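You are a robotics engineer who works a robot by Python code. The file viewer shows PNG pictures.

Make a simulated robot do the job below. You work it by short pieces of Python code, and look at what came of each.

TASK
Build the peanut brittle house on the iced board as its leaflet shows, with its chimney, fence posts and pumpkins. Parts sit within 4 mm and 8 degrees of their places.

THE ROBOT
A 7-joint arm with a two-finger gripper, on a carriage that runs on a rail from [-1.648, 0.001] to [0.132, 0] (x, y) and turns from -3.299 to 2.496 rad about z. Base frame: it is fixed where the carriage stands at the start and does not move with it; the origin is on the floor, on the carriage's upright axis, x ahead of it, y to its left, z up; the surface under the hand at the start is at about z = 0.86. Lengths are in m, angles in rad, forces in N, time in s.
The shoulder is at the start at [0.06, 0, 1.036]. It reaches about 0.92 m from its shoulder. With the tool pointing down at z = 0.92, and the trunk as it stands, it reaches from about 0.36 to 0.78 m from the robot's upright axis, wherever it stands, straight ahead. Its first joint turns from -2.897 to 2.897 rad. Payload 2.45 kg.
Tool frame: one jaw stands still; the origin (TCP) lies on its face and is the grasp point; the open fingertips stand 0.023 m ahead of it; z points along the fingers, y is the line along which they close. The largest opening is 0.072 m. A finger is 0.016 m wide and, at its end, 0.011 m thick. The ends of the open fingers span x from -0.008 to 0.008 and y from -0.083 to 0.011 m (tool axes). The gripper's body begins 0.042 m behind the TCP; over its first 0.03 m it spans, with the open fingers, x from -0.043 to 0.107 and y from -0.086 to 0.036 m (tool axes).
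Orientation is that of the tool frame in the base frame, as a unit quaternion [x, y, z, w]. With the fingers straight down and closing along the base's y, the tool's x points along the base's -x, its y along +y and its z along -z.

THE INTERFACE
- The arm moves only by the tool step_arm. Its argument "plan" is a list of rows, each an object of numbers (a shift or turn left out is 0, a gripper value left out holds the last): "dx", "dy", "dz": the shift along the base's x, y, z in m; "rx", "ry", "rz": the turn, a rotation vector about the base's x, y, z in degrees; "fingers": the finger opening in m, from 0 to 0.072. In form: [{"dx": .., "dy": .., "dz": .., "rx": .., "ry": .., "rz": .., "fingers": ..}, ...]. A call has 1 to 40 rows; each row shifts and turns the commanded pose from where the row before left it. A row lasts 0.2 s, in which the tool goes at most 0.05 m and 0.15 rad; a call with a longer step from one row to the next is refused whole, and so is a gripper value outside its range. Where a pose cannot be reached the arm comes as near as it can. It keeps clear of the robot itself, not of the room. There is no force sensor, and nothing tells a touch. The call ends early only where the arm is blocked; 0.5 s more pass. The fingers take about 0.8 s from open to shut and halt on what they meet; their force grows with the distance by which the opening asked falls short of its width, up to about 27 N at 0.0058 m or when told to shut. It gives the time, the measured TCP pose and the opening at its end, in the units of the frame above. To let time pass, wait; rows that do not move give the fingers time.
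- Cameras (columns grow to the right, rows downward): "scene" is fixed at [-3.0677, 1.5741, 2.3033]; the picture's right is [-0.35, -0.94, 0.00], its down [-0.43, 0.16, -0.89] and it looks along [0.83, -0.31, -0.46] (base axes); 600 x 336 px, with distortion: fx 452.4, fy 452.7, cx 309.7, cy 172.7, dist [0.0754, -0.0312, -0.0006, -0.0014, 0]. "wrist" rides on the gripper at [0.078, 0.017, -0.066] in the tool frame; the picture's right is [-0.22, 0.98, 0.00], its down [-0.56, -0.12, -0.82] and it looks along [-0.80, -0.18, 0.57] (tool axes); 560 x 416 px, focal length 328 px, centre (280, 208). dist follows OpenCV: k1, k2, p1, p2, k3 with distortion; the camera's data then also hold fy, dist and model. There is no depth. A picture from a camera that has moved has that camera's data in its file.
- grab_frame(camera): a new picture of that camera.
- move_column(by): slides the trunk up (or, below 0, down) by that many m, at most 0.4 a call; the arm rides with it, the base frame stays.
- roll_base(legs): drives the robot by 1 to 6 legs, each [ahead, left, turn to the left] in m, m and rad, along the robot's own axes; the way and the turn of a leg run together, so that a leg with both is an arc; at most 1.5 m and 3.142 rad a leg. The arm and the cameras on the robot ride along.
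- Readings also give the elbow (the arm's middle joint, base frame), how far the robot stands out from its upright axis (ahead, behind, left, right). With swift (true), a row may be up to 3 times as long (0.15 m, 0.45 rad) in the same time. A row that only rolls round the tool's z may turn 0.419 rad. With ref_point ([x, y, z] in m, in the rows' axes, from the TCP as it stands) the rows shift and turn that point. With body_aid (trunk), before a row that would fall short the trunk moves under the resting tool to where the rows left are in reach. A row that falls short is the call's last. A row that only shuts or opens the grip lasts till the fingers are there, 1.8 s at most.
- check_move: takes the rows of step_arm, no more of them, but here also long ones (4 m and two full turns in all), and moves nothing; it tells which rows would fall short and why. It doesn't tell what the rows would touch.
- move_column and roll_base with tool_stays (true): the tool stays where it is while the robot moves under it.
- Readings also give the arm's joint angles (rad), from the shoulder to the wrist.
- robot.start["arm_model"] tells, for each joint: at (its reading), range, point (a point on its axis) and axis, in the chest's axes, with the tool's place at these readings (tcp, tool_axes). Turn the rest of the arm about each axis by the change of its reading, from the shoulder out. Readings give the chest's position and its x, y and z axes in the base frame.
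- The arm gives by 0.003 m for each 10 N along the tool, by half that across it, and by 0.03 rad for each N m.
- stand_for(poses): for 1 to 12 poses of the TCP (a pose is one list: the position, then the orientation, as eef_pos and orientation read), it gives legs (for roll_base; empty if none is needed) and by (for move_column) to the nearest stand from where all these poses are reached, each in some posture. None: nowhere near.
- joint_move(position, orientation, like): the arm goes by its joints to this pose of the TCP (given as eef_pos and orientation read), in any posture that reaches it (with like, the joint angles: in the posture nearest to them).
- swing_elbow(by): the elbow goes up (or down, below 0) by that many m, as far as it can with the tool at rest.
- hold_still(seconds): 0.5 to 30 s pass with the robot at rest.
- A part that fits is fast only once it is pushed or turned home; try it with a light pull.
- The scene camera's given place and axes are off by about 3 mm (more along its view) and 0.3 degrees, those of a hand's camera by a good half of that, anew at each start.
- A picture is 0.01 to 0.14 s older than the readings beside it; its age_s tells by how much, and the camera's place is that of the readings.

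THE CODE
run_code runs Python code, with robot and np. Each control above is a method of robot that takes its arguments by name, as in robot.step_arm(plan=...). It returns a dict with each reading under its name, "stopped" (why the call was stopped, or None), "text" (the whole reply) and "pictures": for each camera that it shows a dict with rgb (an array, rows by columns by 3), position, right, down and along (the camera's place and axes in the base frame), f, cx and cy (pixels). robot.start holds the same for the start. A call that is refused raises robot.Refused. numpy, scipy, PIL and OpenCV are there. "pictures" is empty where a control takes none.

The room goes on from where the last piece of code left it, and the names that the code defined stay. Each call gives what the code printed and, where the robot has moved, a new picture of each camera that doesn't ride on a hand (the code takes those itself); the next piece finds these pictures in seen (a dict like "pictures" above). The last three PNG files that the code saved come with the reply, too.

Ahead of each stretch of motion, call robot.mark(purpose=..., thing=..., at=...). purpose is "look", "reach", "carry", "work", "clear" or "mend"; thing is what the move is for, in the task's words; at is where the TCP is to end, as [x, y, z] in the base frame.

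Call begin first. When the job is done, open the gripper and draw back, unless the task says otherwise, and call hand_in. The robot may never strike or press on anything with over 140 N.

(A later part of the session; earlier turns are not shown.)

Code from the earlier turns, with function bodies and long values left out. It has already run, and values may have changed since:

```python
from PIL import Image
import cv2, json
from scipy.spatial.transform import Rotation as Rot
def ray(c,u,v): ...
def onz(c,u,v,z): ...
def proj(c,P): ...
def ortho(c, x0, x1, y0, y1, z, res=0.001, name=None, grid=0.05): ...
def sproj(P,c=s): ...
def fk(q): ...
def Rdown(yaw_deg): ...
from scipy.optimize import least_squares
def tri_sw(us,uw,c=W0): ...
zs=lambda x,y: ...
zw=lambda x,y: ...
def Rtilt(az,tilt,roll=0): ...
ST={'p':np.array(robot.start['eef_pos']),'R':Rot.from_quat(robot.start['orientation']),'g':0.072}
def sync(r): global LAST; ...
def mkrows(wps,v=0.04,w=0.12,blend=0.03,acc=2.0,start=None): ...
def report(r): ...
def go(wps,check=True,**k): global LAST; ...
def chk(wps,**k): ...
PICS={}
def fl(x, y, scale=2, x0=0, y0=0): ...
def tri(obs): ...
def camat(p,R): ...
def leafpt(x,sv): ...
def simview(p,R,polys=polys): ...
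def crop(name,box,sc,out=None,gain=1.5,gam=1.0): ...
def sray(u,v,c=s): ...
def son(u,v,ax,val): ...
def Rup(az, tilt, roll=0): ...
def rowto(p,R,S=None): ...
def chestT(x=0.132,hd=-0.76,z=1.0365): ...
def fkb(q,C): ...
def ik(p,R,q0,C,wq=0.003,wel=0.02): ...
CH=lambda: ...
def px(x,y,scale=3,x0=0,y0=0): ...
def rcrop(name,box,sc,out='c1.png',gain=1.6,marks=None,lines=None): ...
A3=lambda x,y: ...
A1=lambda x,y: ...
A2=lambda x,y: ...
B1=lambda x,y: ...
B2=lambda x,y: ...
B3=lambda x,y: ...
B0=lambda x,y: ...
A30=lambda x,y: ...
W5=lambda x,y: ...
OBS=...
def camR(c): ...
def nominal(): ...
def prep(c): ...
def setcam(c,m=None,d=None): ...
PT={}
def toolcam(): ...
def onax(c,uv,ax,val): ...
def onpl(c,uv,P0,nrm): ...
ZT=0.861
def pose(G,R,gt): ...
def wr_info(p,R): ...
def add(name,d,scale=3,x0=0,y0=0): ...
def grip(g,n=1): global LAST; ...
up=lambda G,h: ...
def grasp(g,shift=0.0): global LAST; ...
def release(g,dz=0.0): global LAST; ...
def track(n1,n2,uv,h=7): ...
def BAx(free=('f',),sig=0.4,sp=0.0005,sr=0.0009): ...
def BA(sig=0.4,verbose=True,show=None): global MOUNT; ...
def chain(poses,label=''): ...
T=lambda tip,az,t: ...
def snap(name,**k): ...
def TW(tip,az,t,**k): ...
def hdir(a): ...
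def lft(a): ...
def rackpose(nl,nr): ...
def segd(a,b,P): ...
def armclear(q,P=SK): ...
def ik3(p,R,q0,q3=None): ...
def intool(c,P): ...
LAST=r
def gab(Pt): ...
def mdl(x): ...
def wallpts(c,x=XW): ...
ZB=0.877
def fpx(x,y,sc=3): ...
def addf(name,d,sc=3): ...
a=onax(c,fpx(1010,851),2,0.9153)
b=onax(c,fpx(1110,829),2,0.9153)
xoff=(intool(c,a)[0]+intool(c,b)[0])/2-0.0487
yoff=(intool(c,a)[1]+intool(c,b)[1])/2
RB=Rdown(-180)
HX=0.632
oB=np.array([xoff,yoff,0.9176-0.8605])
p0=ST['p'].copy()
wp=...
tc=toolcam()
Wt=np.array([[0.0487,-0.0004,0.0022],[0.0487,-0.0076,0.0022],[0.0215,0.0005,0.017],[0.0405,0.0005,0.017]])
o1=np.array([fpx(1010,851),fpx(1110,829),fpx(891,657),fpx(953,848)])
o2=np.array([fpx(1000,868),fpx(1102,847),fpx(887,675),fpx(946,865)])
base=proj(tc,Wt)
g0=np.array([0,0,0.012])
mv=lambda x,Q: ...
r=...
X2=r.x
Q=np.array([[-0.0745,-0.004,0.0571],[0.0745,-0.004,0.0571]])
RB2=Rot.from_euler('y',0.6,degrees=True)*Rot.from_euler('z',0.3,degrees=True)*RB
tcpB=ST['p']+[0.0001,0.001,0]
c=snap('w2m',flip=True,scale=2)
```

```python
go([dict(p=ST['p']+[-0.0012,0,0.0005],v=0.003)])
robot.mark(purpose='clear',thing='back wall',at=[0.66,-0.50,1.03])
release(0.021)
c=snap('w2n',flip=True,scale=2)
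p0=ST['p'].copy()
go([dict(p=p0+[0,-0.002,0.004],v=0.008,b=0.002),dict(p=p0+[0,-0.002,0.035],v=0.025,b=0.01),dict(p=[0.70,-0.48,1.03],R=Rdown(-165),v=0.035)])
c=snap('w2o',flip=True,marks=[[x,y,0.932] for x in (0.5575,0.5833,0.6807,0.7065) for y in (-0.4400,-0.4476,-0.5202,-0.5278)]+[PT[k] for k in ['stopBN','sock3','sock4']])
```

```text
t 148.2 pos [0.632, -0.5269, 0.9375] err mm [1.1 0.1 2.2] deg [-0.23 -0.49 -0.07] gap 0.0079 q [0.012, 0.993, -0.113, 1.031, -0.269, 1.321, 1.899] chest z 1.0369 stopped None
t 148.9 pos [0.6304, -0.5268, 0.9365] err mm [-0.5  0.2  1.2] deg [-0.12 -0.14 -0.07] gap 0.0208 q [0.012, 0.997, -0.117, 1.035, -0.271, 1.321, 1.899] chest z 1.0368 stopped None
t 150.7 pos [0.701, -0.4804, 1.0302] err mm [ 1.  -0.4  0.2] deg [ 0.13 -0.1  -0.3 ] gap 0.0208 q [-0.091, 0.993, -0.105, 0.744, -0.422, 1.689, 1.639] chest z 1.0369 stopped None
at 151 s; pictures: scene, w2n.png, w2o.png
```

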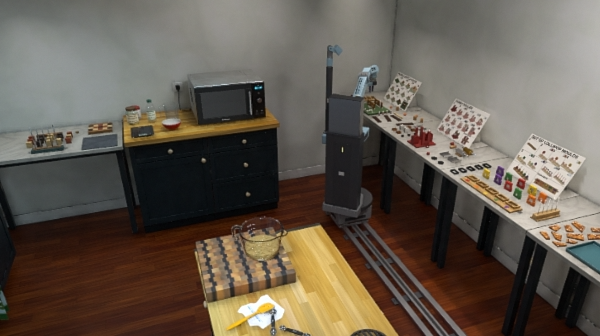

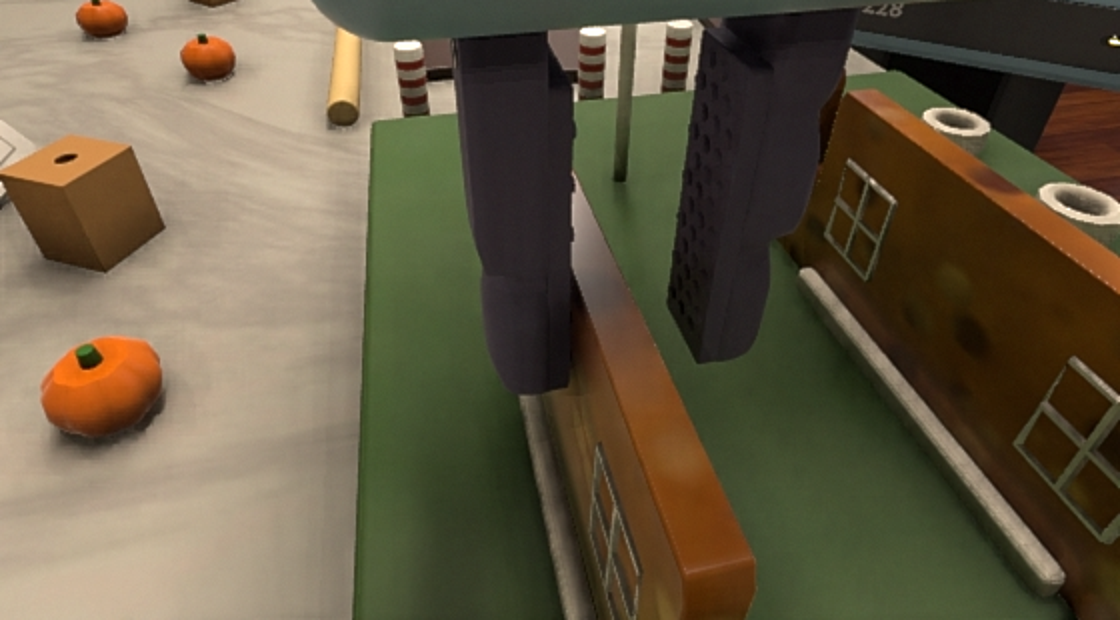

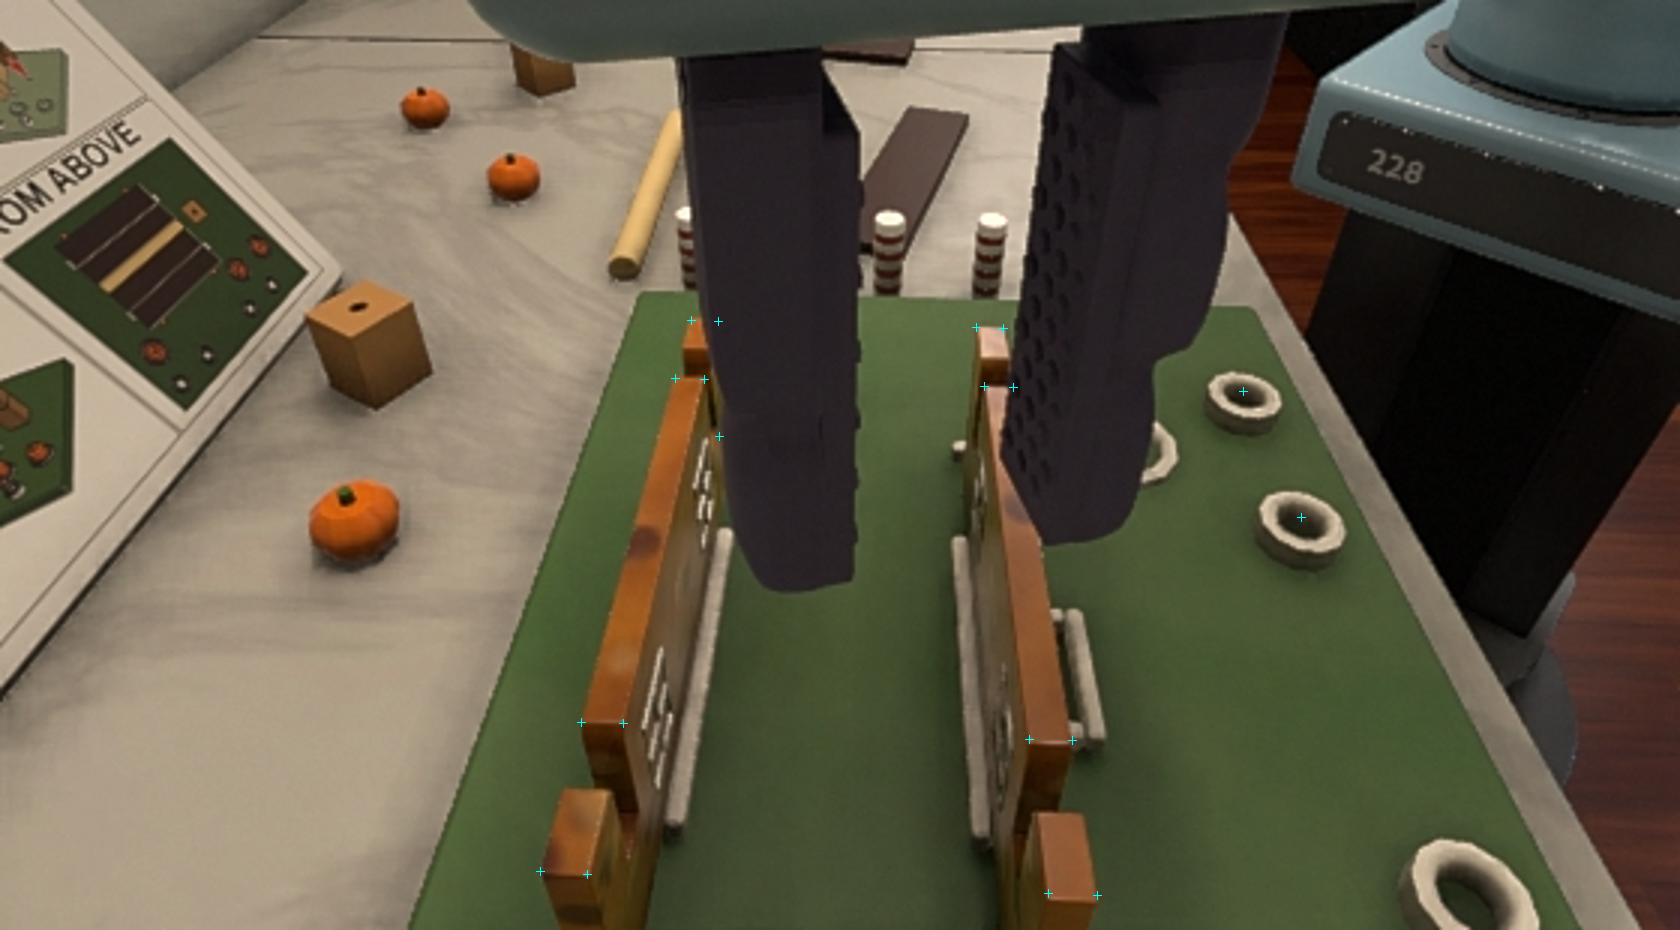

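```python
print(list(PICS))
print({k:v.round(4) for k,v in PT.items()})
c=snap('now0',flip=True)
```

```text
['a1', 'w0', 'a2', 'a3', 'a4', 'b1', 'p1a', 'p1b', 'p1c', 'p1d', 'p2a', 'p2b', 'p3a', 'p3b', 'bd1', 'w2a', 'w2b', 'w2c', 'w2d', 'w2e', 'w2f', 'w2g', 'g1a', 'g1b', 'g1c', 'g1d', 'g1e', 'g1f', 'g1g', 'g1h', 'g2a', 'g2b', 'g2c', 'g2d', 'g2e', 'p4a', 'p4b', 'p4c', 'p4d', 'p4e', 'g2f', 'g2g', 'p4f', 'p4g', 'p4h', 'w1a', 'w1b', 'w1c', 'w1d', 'w1e', 'w1f', 'w1g', 'w1h', 'w1i', 'w1j', 'w2h', 'w2i', 'w2j', 'w2k', 'w2l', 'w2m', 'w2n', 'w2o']
{'rackNL': array([ 0.845 , -0.4176,  0.8673]), 'rackNR': array([ 0.8585, -0.6357,  0.8682]), 'w1fn': array([ 0.9879, -0.4698,  0.9227]), 'w1ff': array([ 0.9875, -0.4773,  0.9228]), 'w1nn': array([ 0.8388, -0.4793,  0.9234]), 'w1nf': array([ 0.8392, -0.4868,  0.9236]), 'w1bn': array([ 0.839 , -0.4793,  0.8686]), 'w1bf': array([ 0.8394, -0.4867,  0.8691]), 'w2fn': array([ 0.9904, -0.5147,  0.9231]), 'w2ff': array([ 0.9902, -0.5223,  0.9234]), 'w2nn': array([ 0.8415, -0.5242,  0.9238]), 'w2nf': array([ 0.8418, -0.5313,  0.924 ]), 'w2bn': array([ 0.8414, -0.5245,  0.8692]), 'w2bf': array([ 0.8422, -0.5317,  0.869 ]), 'w2nut': array([ 0.9098, -0.5226,  0.9232]), 'g1an': array([ 0.9188, -0.564 ,  0.9557]), 'g1af': array([ 0.9187, -0.5713,  0.9561]), 'g1bn': array([ 0.8598, -0.5677,  0.869 ]), 'g1bf': array([ 0.8597, -0.5753,  0.8692]), 'g2bn': array([ 0.8626, -0.613 ,  0.8687]), 'g2bf': array([ 0.8625, -0.62  ,  0.8696]), 'g2hookTn': array([ 0.8591, -0.6133,  0.9188]), 'g2hookTf': array([ 0.8587, -0.6204,  0.9197]), 'g2hookOf': array([ 0.8527, -0.6208,  0.9152]), 'g2hookOn': array([ 0.8523, -0.6136,  0.9152]), 'P4': array([ 0.8617, -0.6602,  0.8982]), 'P2': array([ 0.7553, -0.6011,  0.8965]), 'P3': array([ 0.7363, -0.6486,  0.8968]), 'leafL':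 array([ 0.8562, -0.7012,  0.8659]), 'boardFR': array([ 0.7616, -0.5669,  0.8772]), 'ringF': array([ 0.7271, -0.3988,  0.8801]), 'sock1': array([ 0.7372, -0.354 ,  0.8853]), 'sock2': array([ 0.6822, -0.354 ,  0.8859]), 'stopBN': array([ 0.5538, -0.5236,  0.8847]), 'stemA': array([ 0.5781, -0.6327,  0.8806]), 'hole1': array([ 0.502 , -0.6588,  0.8938]), 'boardFL': array([ 0.752 , -0.3292,  0.8828]), 'P1': array([ 0.7899, -0.5607,  0.8983]), 'stopFF': array([ 0.71 , -0.444,  0.883]), 'foF': array([ 0.6712, -0.4368,  0.8842]), 'fiF': array([ 0.6715, -0.4509,  0.8836]), 'dF': array([ 0.6478, -0.423 ,  0.8839]), 'dN': array([ 0.6154, -0.4227,  0.8829]), 'biN': array([ 0.5919, -0.517 ,  0.8826]), 'boN': array([ 0.5919, -0.5312,  0.8831]), 'ring2': array([ 0.547 , -0.3968,  0.8805]), 'ring3': array([ 0.4935, -0.3983,  0.8792]), 'K1': array([ 0.4375, -0.5508,  0.8979]), 'rackNLb': array([ 0.8454, -0.4175,  0.8611]), 'g1hookOn': array([ 0.8496, -0.5682,  0.9149]), 'g1hookOf': array([ 0.8499, -0.5759,  0.915 ]), 'sock3': array([ 0.582 , -0.354 ,  0.8862]), 'biF': array([ 0.6715, -0.5168,  0.8836]), 'boF': array([ 0.6714, -0.5309,  0.8839]), 'stopBF': array([ 0.7097, -0.5241,  0.8839]), 'K2': array([ 0.4389, -0.5103,  0.8991]), 'fwFn': array([ 0.708 , -0.4399,  0.9318]), 'fwFf': array([ 0.7077, -0.4477,  0.9318]), 'fwCn': array([ 0.6814, -0.4399,  0.9318]), 'fwCf': array([ 0.6813, -0.448 ,  0.9318]), 'fiN': array([ 0.5918, -0.4511,  0.8833]), 'sock4': array([ 0.5267, -0.354 ,  0.8862])}
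at 151 s; pictures: now0.png
```

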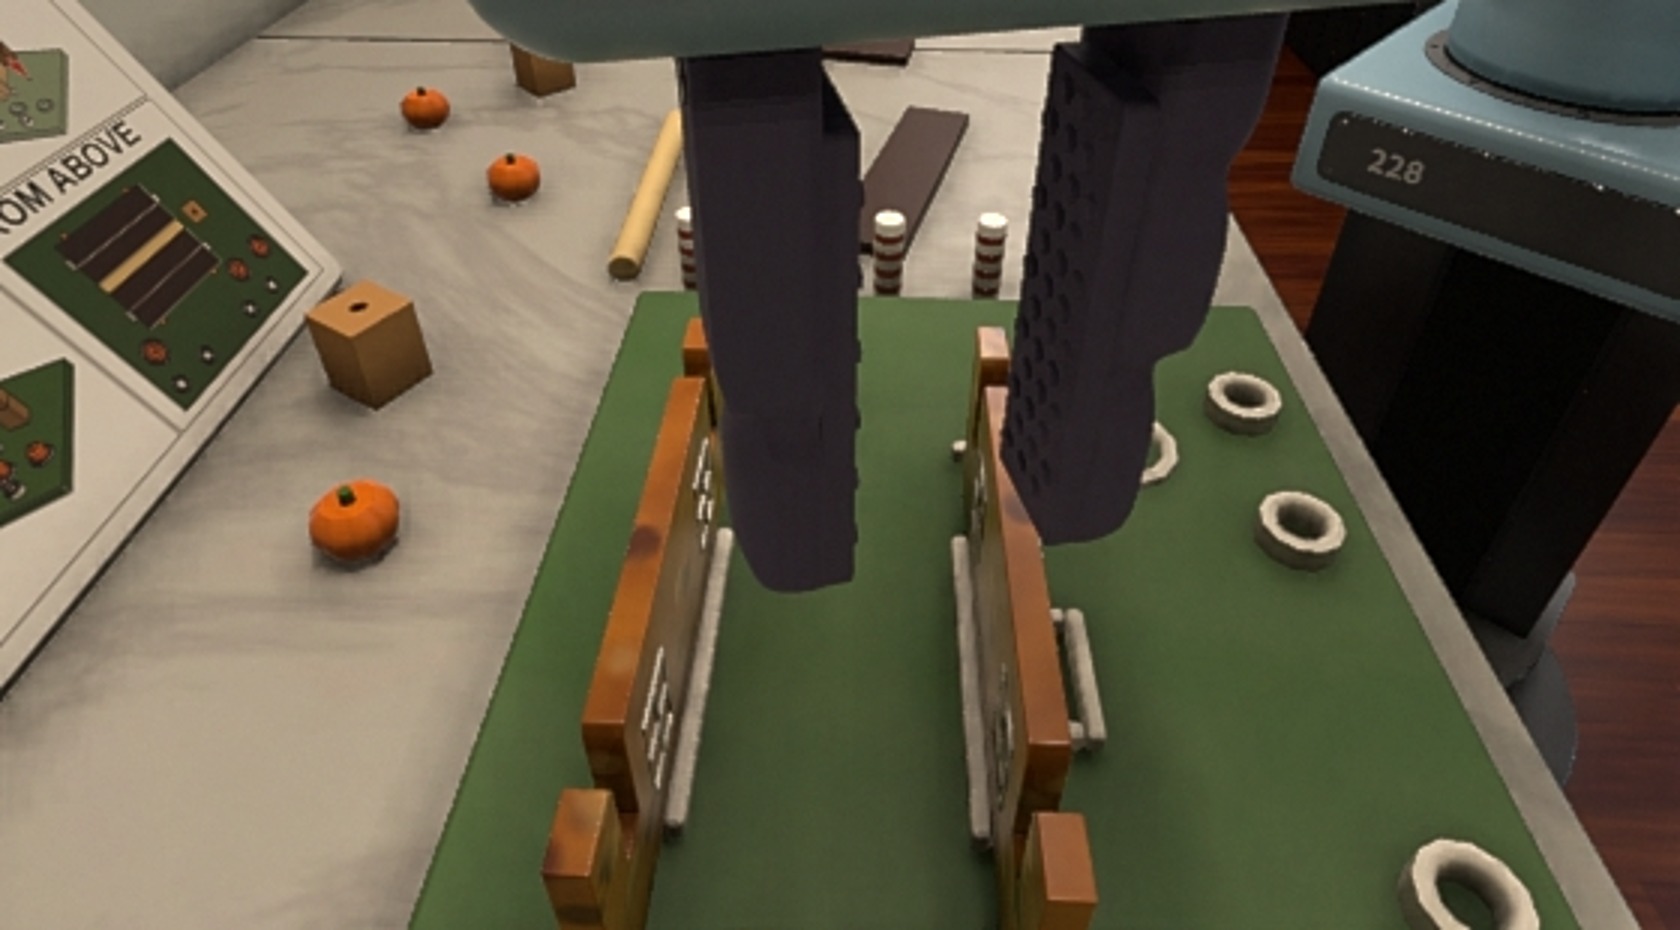

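```python
def sheet(names,out,sc=1):
    ims=[np.clip(PICS[n]['rgb']*1.3,0,255).astype(np.uint8).copy() for n in names]
    for n,i in zip(names,ims): cv2.putText(i,n,(5,20),0,0.7,(0,255,255),2)
    while len(ims)%3: ims.append(np.zeros_like(ims[0]))
    I=np.vstack([np.hstack(ims[k:k+3]) for k in range(0,len(ims),3)]);Image.fromarray(I).save(out)
sheet(['a1','w0','a2','a3','a4','b1','bd1','g2g','p4h'],'s1.png')
sheet(['g1g','g1h','g2e','g2f','w1a','w1b','w2h','w2i','w2o'],'s2.png')
import os;print([f for f in os.listdir('.') if f.endswith('.png')])
```

```text
['a1.png', 'w2m.png', 'g1a.png', 'g2f.png', 'p4f.png', 'g2b.png', 'g1c.png', 'p4g.png', 'a3.png', 'a2.png', 'w2k.png', 'p1c.png', 'w0z.png', 'g1e.png', 'w1g.png', 'w1e.png', 'g2a.png', 'g1d.png', 'o0.png', 'p4a.png', 'g1f.png', 'p4c.png', 'c2.png', 'w2d.png', 'w1d.png', 'g1g.png', 'w2a.png', 'w1h.png', 'p1b.png', 'g2e.png', 's2.png', 'now0.png', 'w2g.png', 'w2l.png', 'w1j.png', 'bd1.png', 'w1i.png', 's1.png', 'o1.png', 'w2b.png', 'g2c.png', 'w1a.png', 'g2g.png', 'w2f.png', 'p4d.png', 'p2a.png', 'w2h.png', 'w1c.png', 'c1.png', 'w2n.png', 'p3b.png', 'c3.png', 'p1d.png', 'w2j.png', 'p3a.png', 'w0.png', 'w2e.png', 'o2.png', 'g1b.png', 'w1f.png', 'w2o.png', 'sim.png', 'w2c.png', 'b1.png', 'p4e.png', 'p4h.png', 'p4b.png', 'g1h.png', 'p1a.png', 'g2d.png', 'scene_z.png', 'p2b.png']
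at 151 s; pictures: s1.png, s2.png
```

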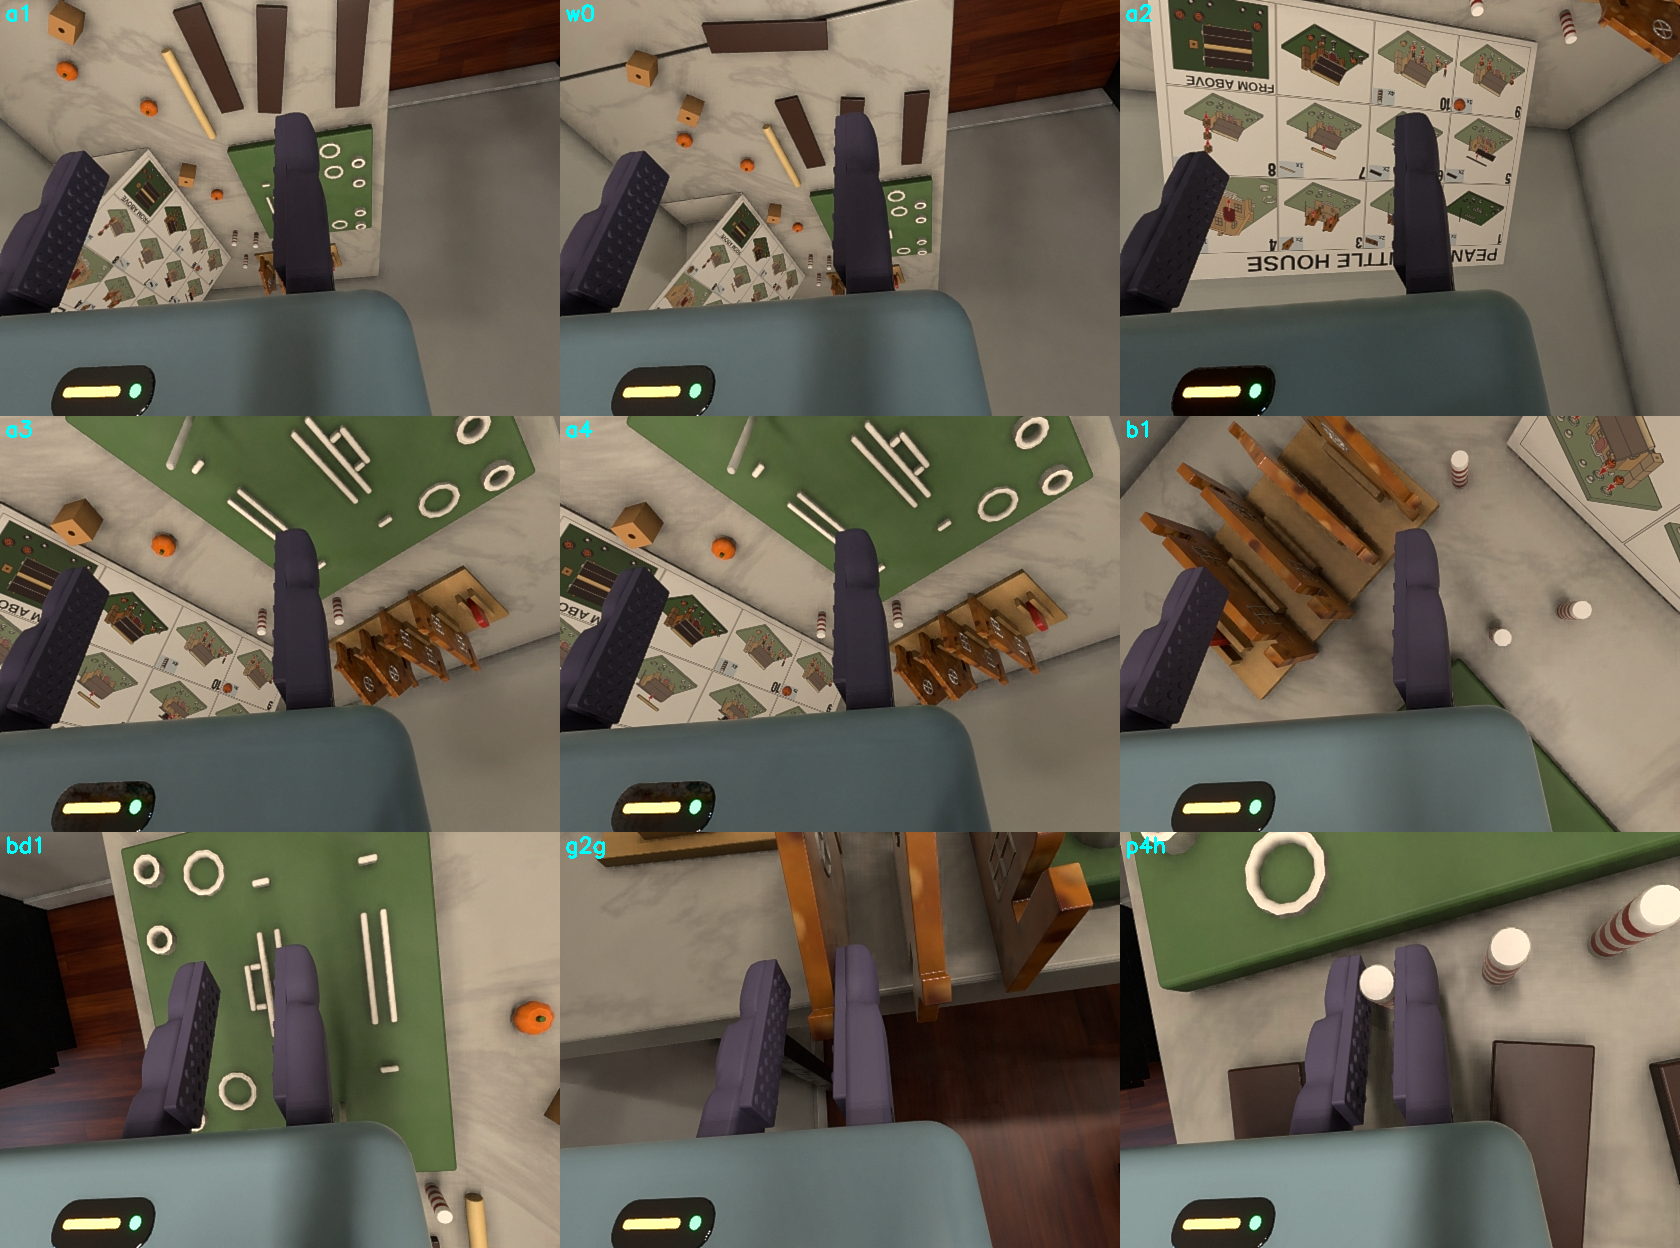

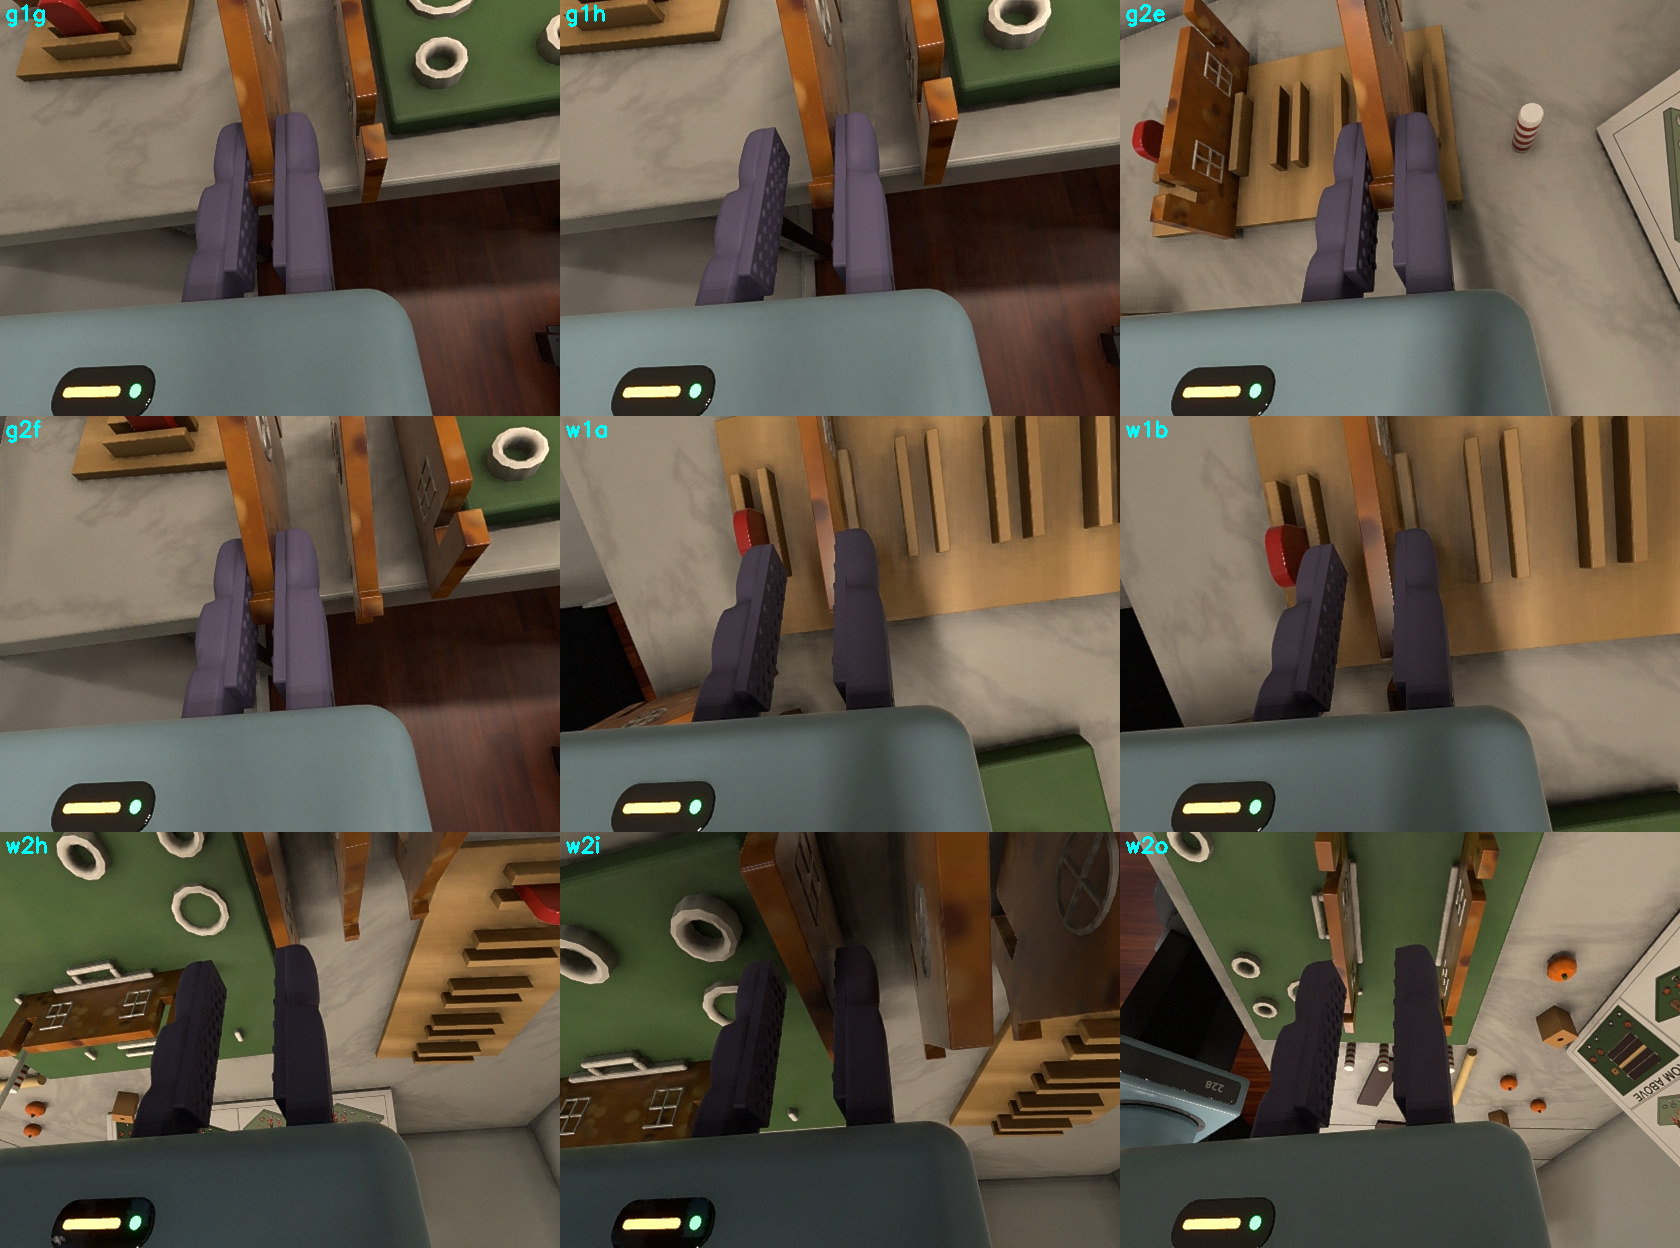

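```python
GO=np.array([(-0.059,0),(-0.059,0.040),(-0.069,0.0463),(-0.0626,0.0503),(-0.0586,0.045),(0,0.087),(0.0586,0.045),(0.0626,0.0503),(0.069,0.0463),(0.059,0.040),(0.059,0),(0.0465,0),(0.044,0.005),(0.044,0.0275),(0.035,0.0275),(0.035,0.005),(0.0325,0),(-0.0325,0),(-0.035,0.005),(-0.035,0.0275),(-0.044,0.0275),(-0.044,0.005),(-0.0465,0),(-0.059,0)])
def gab(xc,yc,z0,yaw=0,pitch=0,lean=0,t=0.0076):
    R=Rot.from_euler('z',yaw,degrees=True)*Rot.from_euler('y',lean,degrees=True)*Rot.from_euler('x',pitch,degrees=True)
    L=[np.array([xc,yc,z0])+R.apply(np.c_[np.full(len(GO),s*t/2),GO]) for s in (-1,1)]
    return L+[np.array([L[0][k],L[1][k]]) for k in (2,3,4,5,6,7,8)]
def front(c,L):
    out=[]
    for l in L:
        l=np.array(l);pts=np.concatenate([np.linspace(l[i],l[i+1],8) for i in range(len(l)-1)])
        ok=(pts-c['position'])@c['along']>0.01
        if ok.sum()>1: out.append(pts[ok])
    return out
L=gab(0.8143,-0.3475,ZT)+gab(0.8496,-0.341,ZT)
rcrop('w2h',(250,0,500,180),6,'c1.png',lines=front(PICS['w2h'],L))
rcrop('w2i',(250,0,560,260),4,'c2.png',lines=front(PICS['w2i'],L))
print(ZT,ZB,HX)
for t in (0,8):
    R=Rtilt(-90,t);print(t,wr_info([0.82,-0.3475,0.99],R),wr_info([0.82,-0.3475,0.9355],R),wr_info([0.856,-0.341,0.99],R),wr_info([0.856,-0.341,0.9355],R))
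```

```text
0.861 0.877 0.632
0 wrist [ 0.82  -0.348  1.172] dist 0.7284 wrist [ 0.82  -0.348  1.117] dist 0.7204 wrist [ 0.856 -0.341  1.172] dist 0.7580 wrist [ 0.856 -0.341  1.117] dist 0.7502
8 wrist [ 0.82  -0.322  1.17 ] dist 0.7178 wrist [ 0.82  -0.322  1.115] dist 0.7098 wrist [ 0.856 -0.316  1.17 ] dist 0.7480 wrist [ 0.856 -0.316  1.115] dist 0.7403
at 151 s; pictures: c1.png, c2.png
```

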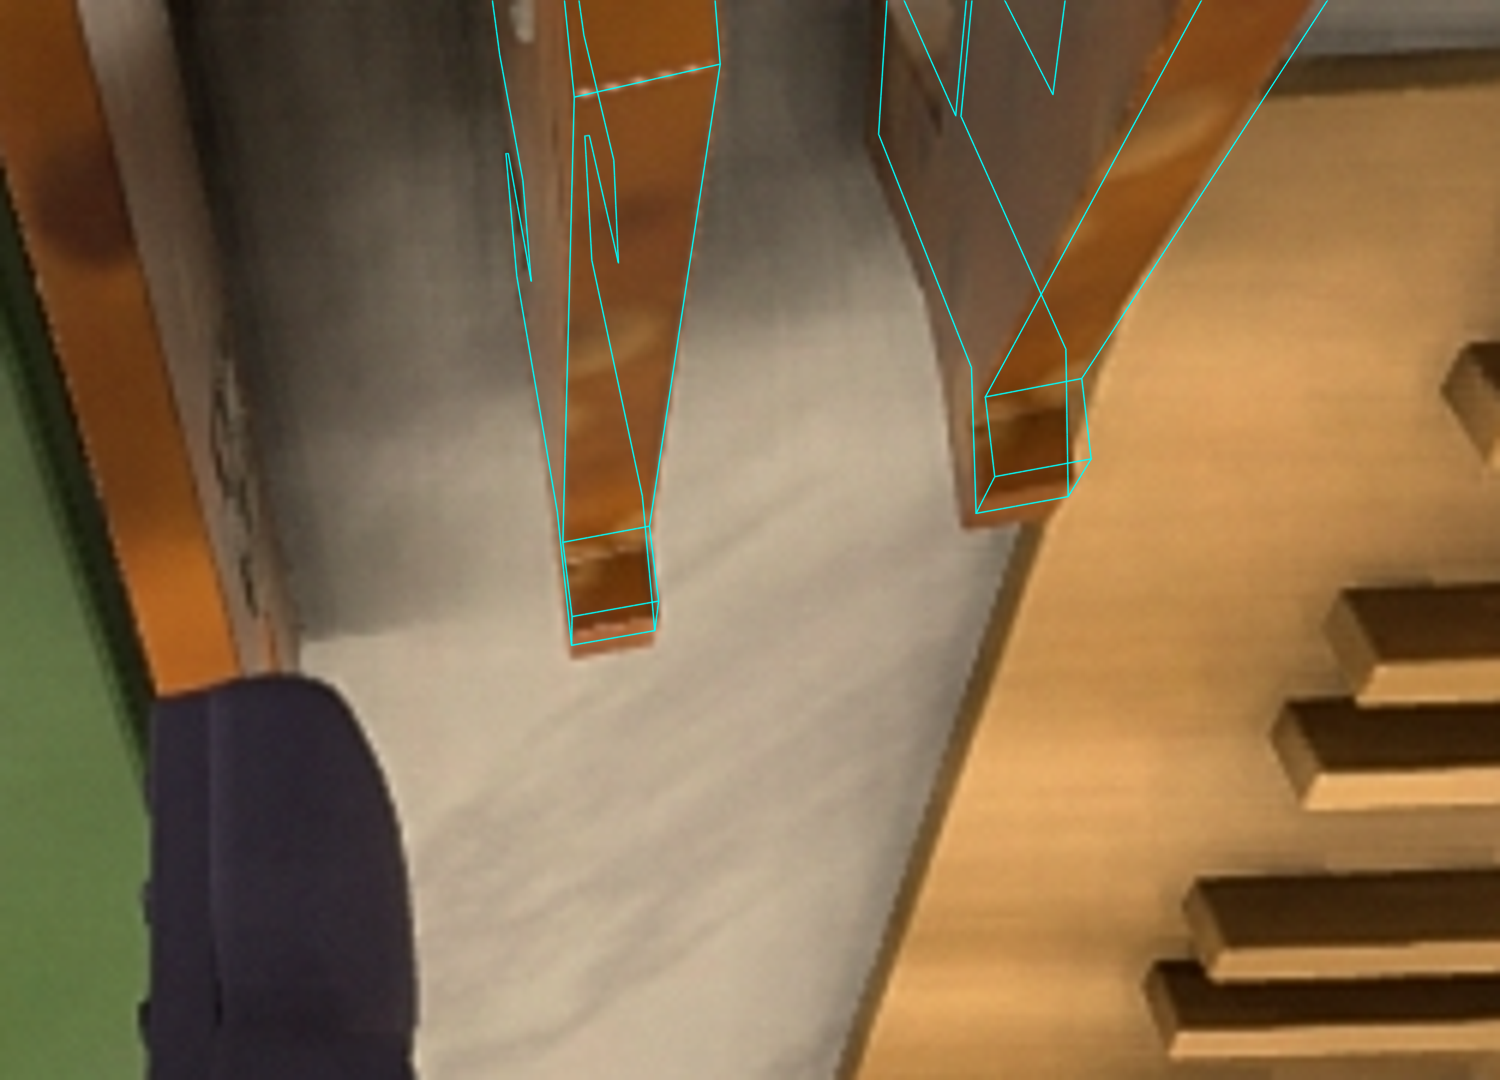

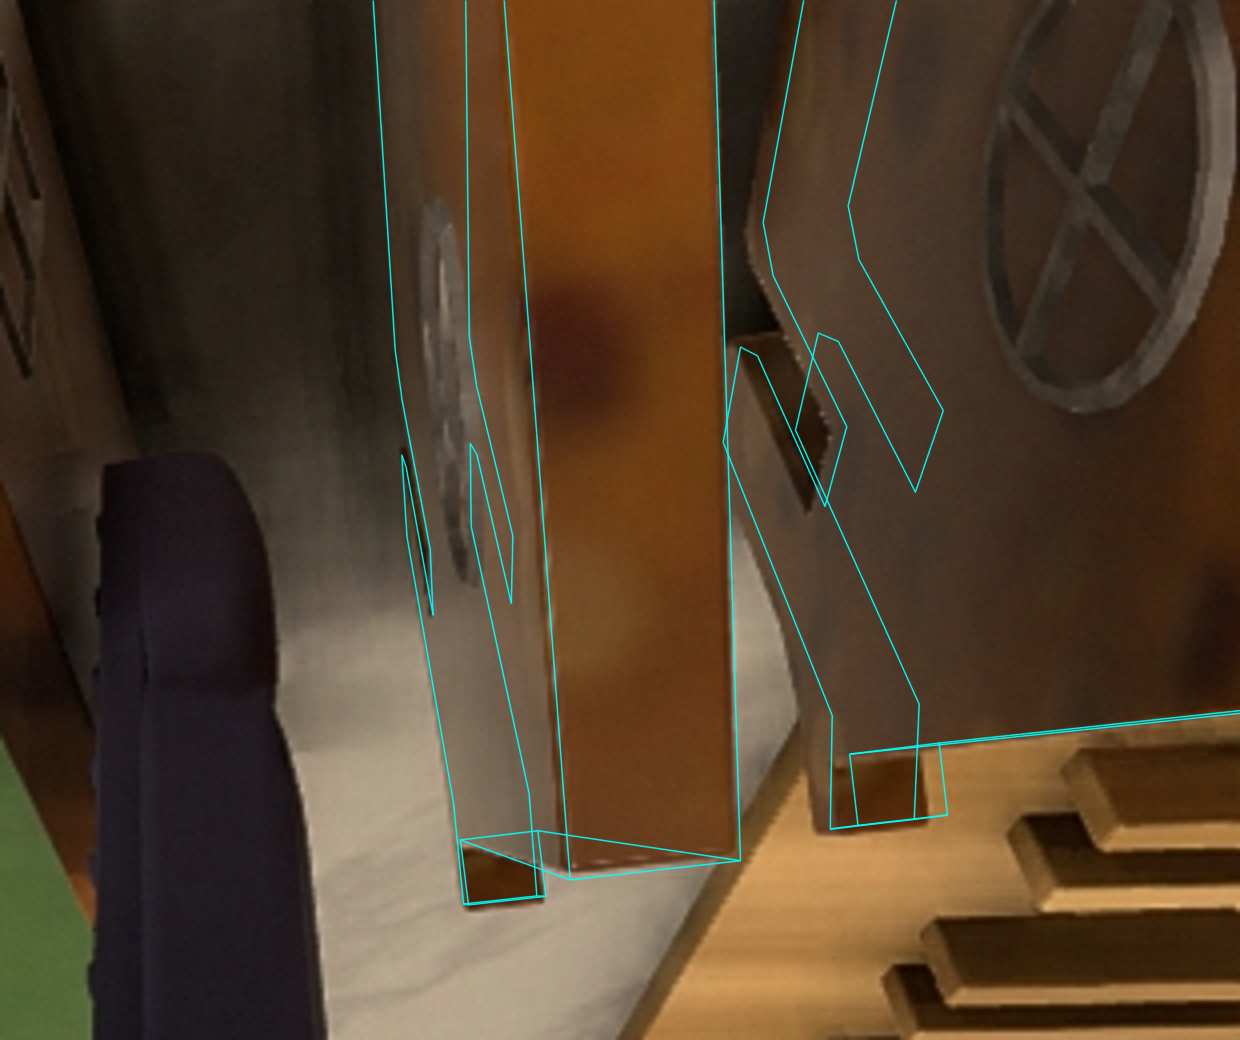

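```python
RG=Rtilt(-90,25)
G1=np.array([0.8143+0.0038+0.002,-0.3475+0.003,ZT+0.076])
ax=RG.apply([0,0,1])
pre=G1-0.05*ax
print(wr_info(pre,RG),wr_info(G1,RG),wr_info([0.856,-0.338,ZT+0.076],RG),wr_info(np.array([0.856,-0.338,ZT+0.076])-0.05*ax,RG))
wps=[dict(p=[0.79,-0.35,1.01],R=RG),dict(p=pre,R=RG,v=0.025)]
r=chk(wps)
```

```text
wrist [ 0.82  -0.247  1.147] dist 0.6878 wrist [ 0.82  -0.268  1.102] dist 0.6887 wrist [ 0.856 -0.261  1.102] dist 0.7205 wrist [ 0.856 -0.24   1.147] dist 0.7198
16 rows
every row is in reach
at 151 s; pictures: scene
```

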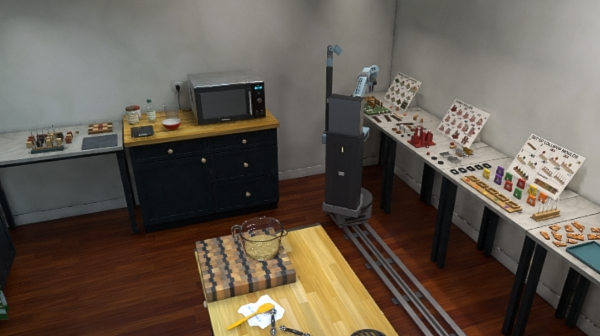

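```python
robot.mark(purpose='reach',thing='first gable',at=G1.tolist())
go(wps)
print(armclear(LAST['joint angles']))
L=gab(0.8143,-0.3475,ZT)+gab(0.8492,-0.3415,ZT,yaw=-1)
c=snap('G1a',save=False)
rcrop('G1a',(140,0,480,260),5,'c1.png',lines=front(c,L))
```

```text
t 154.3 pos [0.821, -0.3239, 0.9815] err mm [ 0.9 -0.5 -0.8] deg [-0.08 -0.15 -0.3 ] gap 0.0208 q [-0.457, 1.0, -0.037, 0.932, -0.798, 1.306, 1.077] chest z 1.0392 stopped None
forearm axis to point 0.394, elbow [ 0.519 -0.147  1.226] wrist [ 0.82  -0.247  1.148]
at 154 s; pictures: scene, c1.png
```

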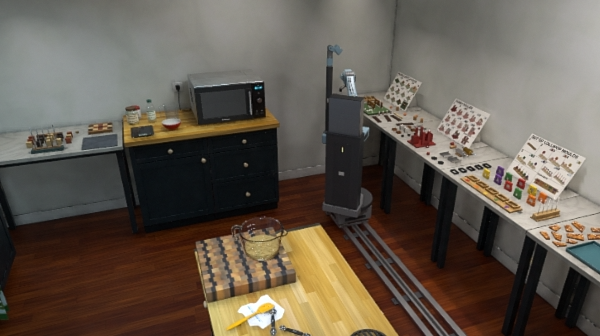

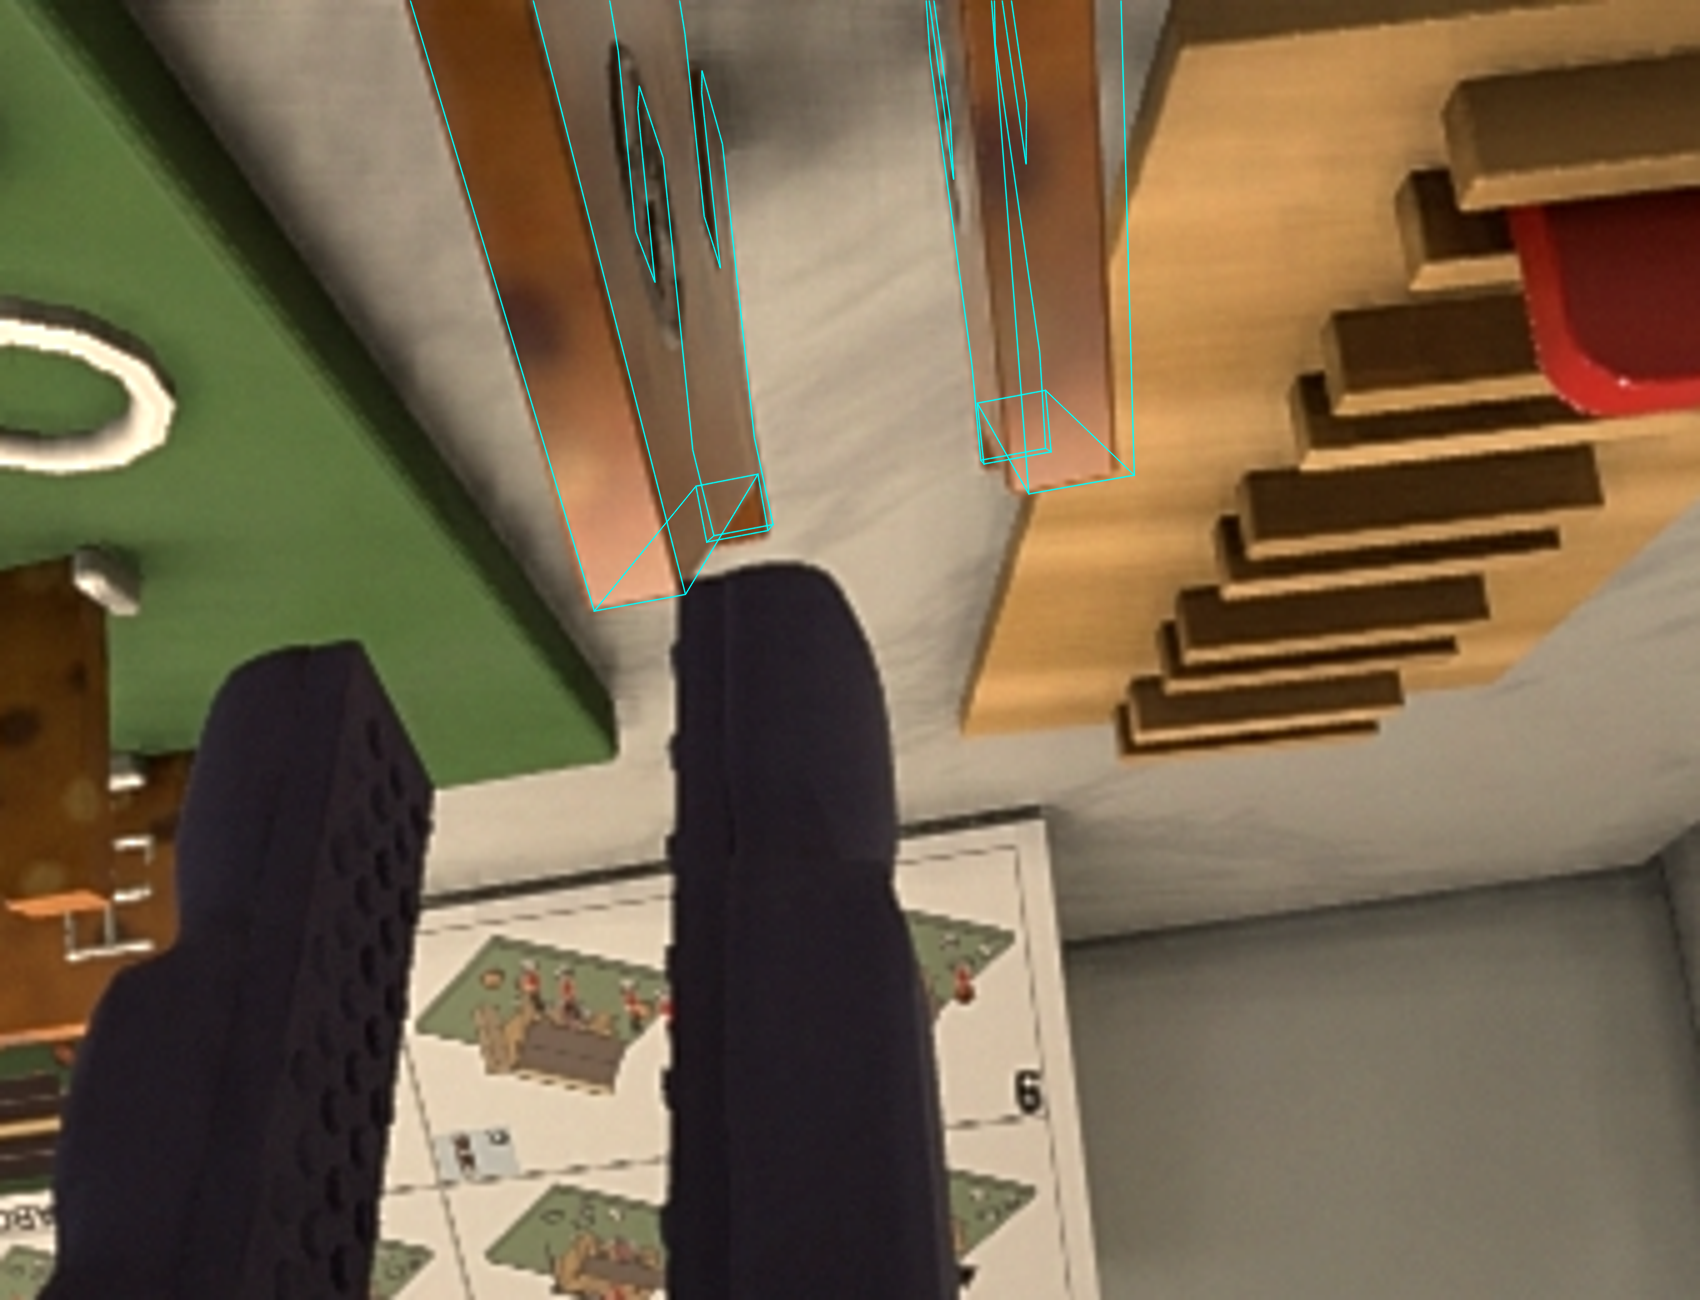

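```python
go([dict(p=G1,v=0.02)])
grasp(0.001,0.002)
c=snap('G1b',save=False)
rcrop('G1b',(140,0,480,260),5,'c1.png',lines=front(c,L))
```

```text
t 155.6 pos [0.8201, -0.3444, 0.9361] err mm [ 0.   0.1 -0.9] deg [ 0.01 -0.21 -0.2 ] gap 0.0208 q [-0.428, 1.07, -0.037, 0.929, -0.78, 1.218, 1.11] chest z 1.0392 stopped None
t 156.5 pos [0.8174, -0.3453, 0.9357] err mm [-0.7 -0.8 -1.3] deg [ 0.01 -0.21 -0.2 ] gap 0.0079 q [-0.426, 1.063, -0.037, 0.942, -0.78, 1.21, 1.117] chest z 1.0392 stopped None
at 157 s; pictures: scene, c1.png
```

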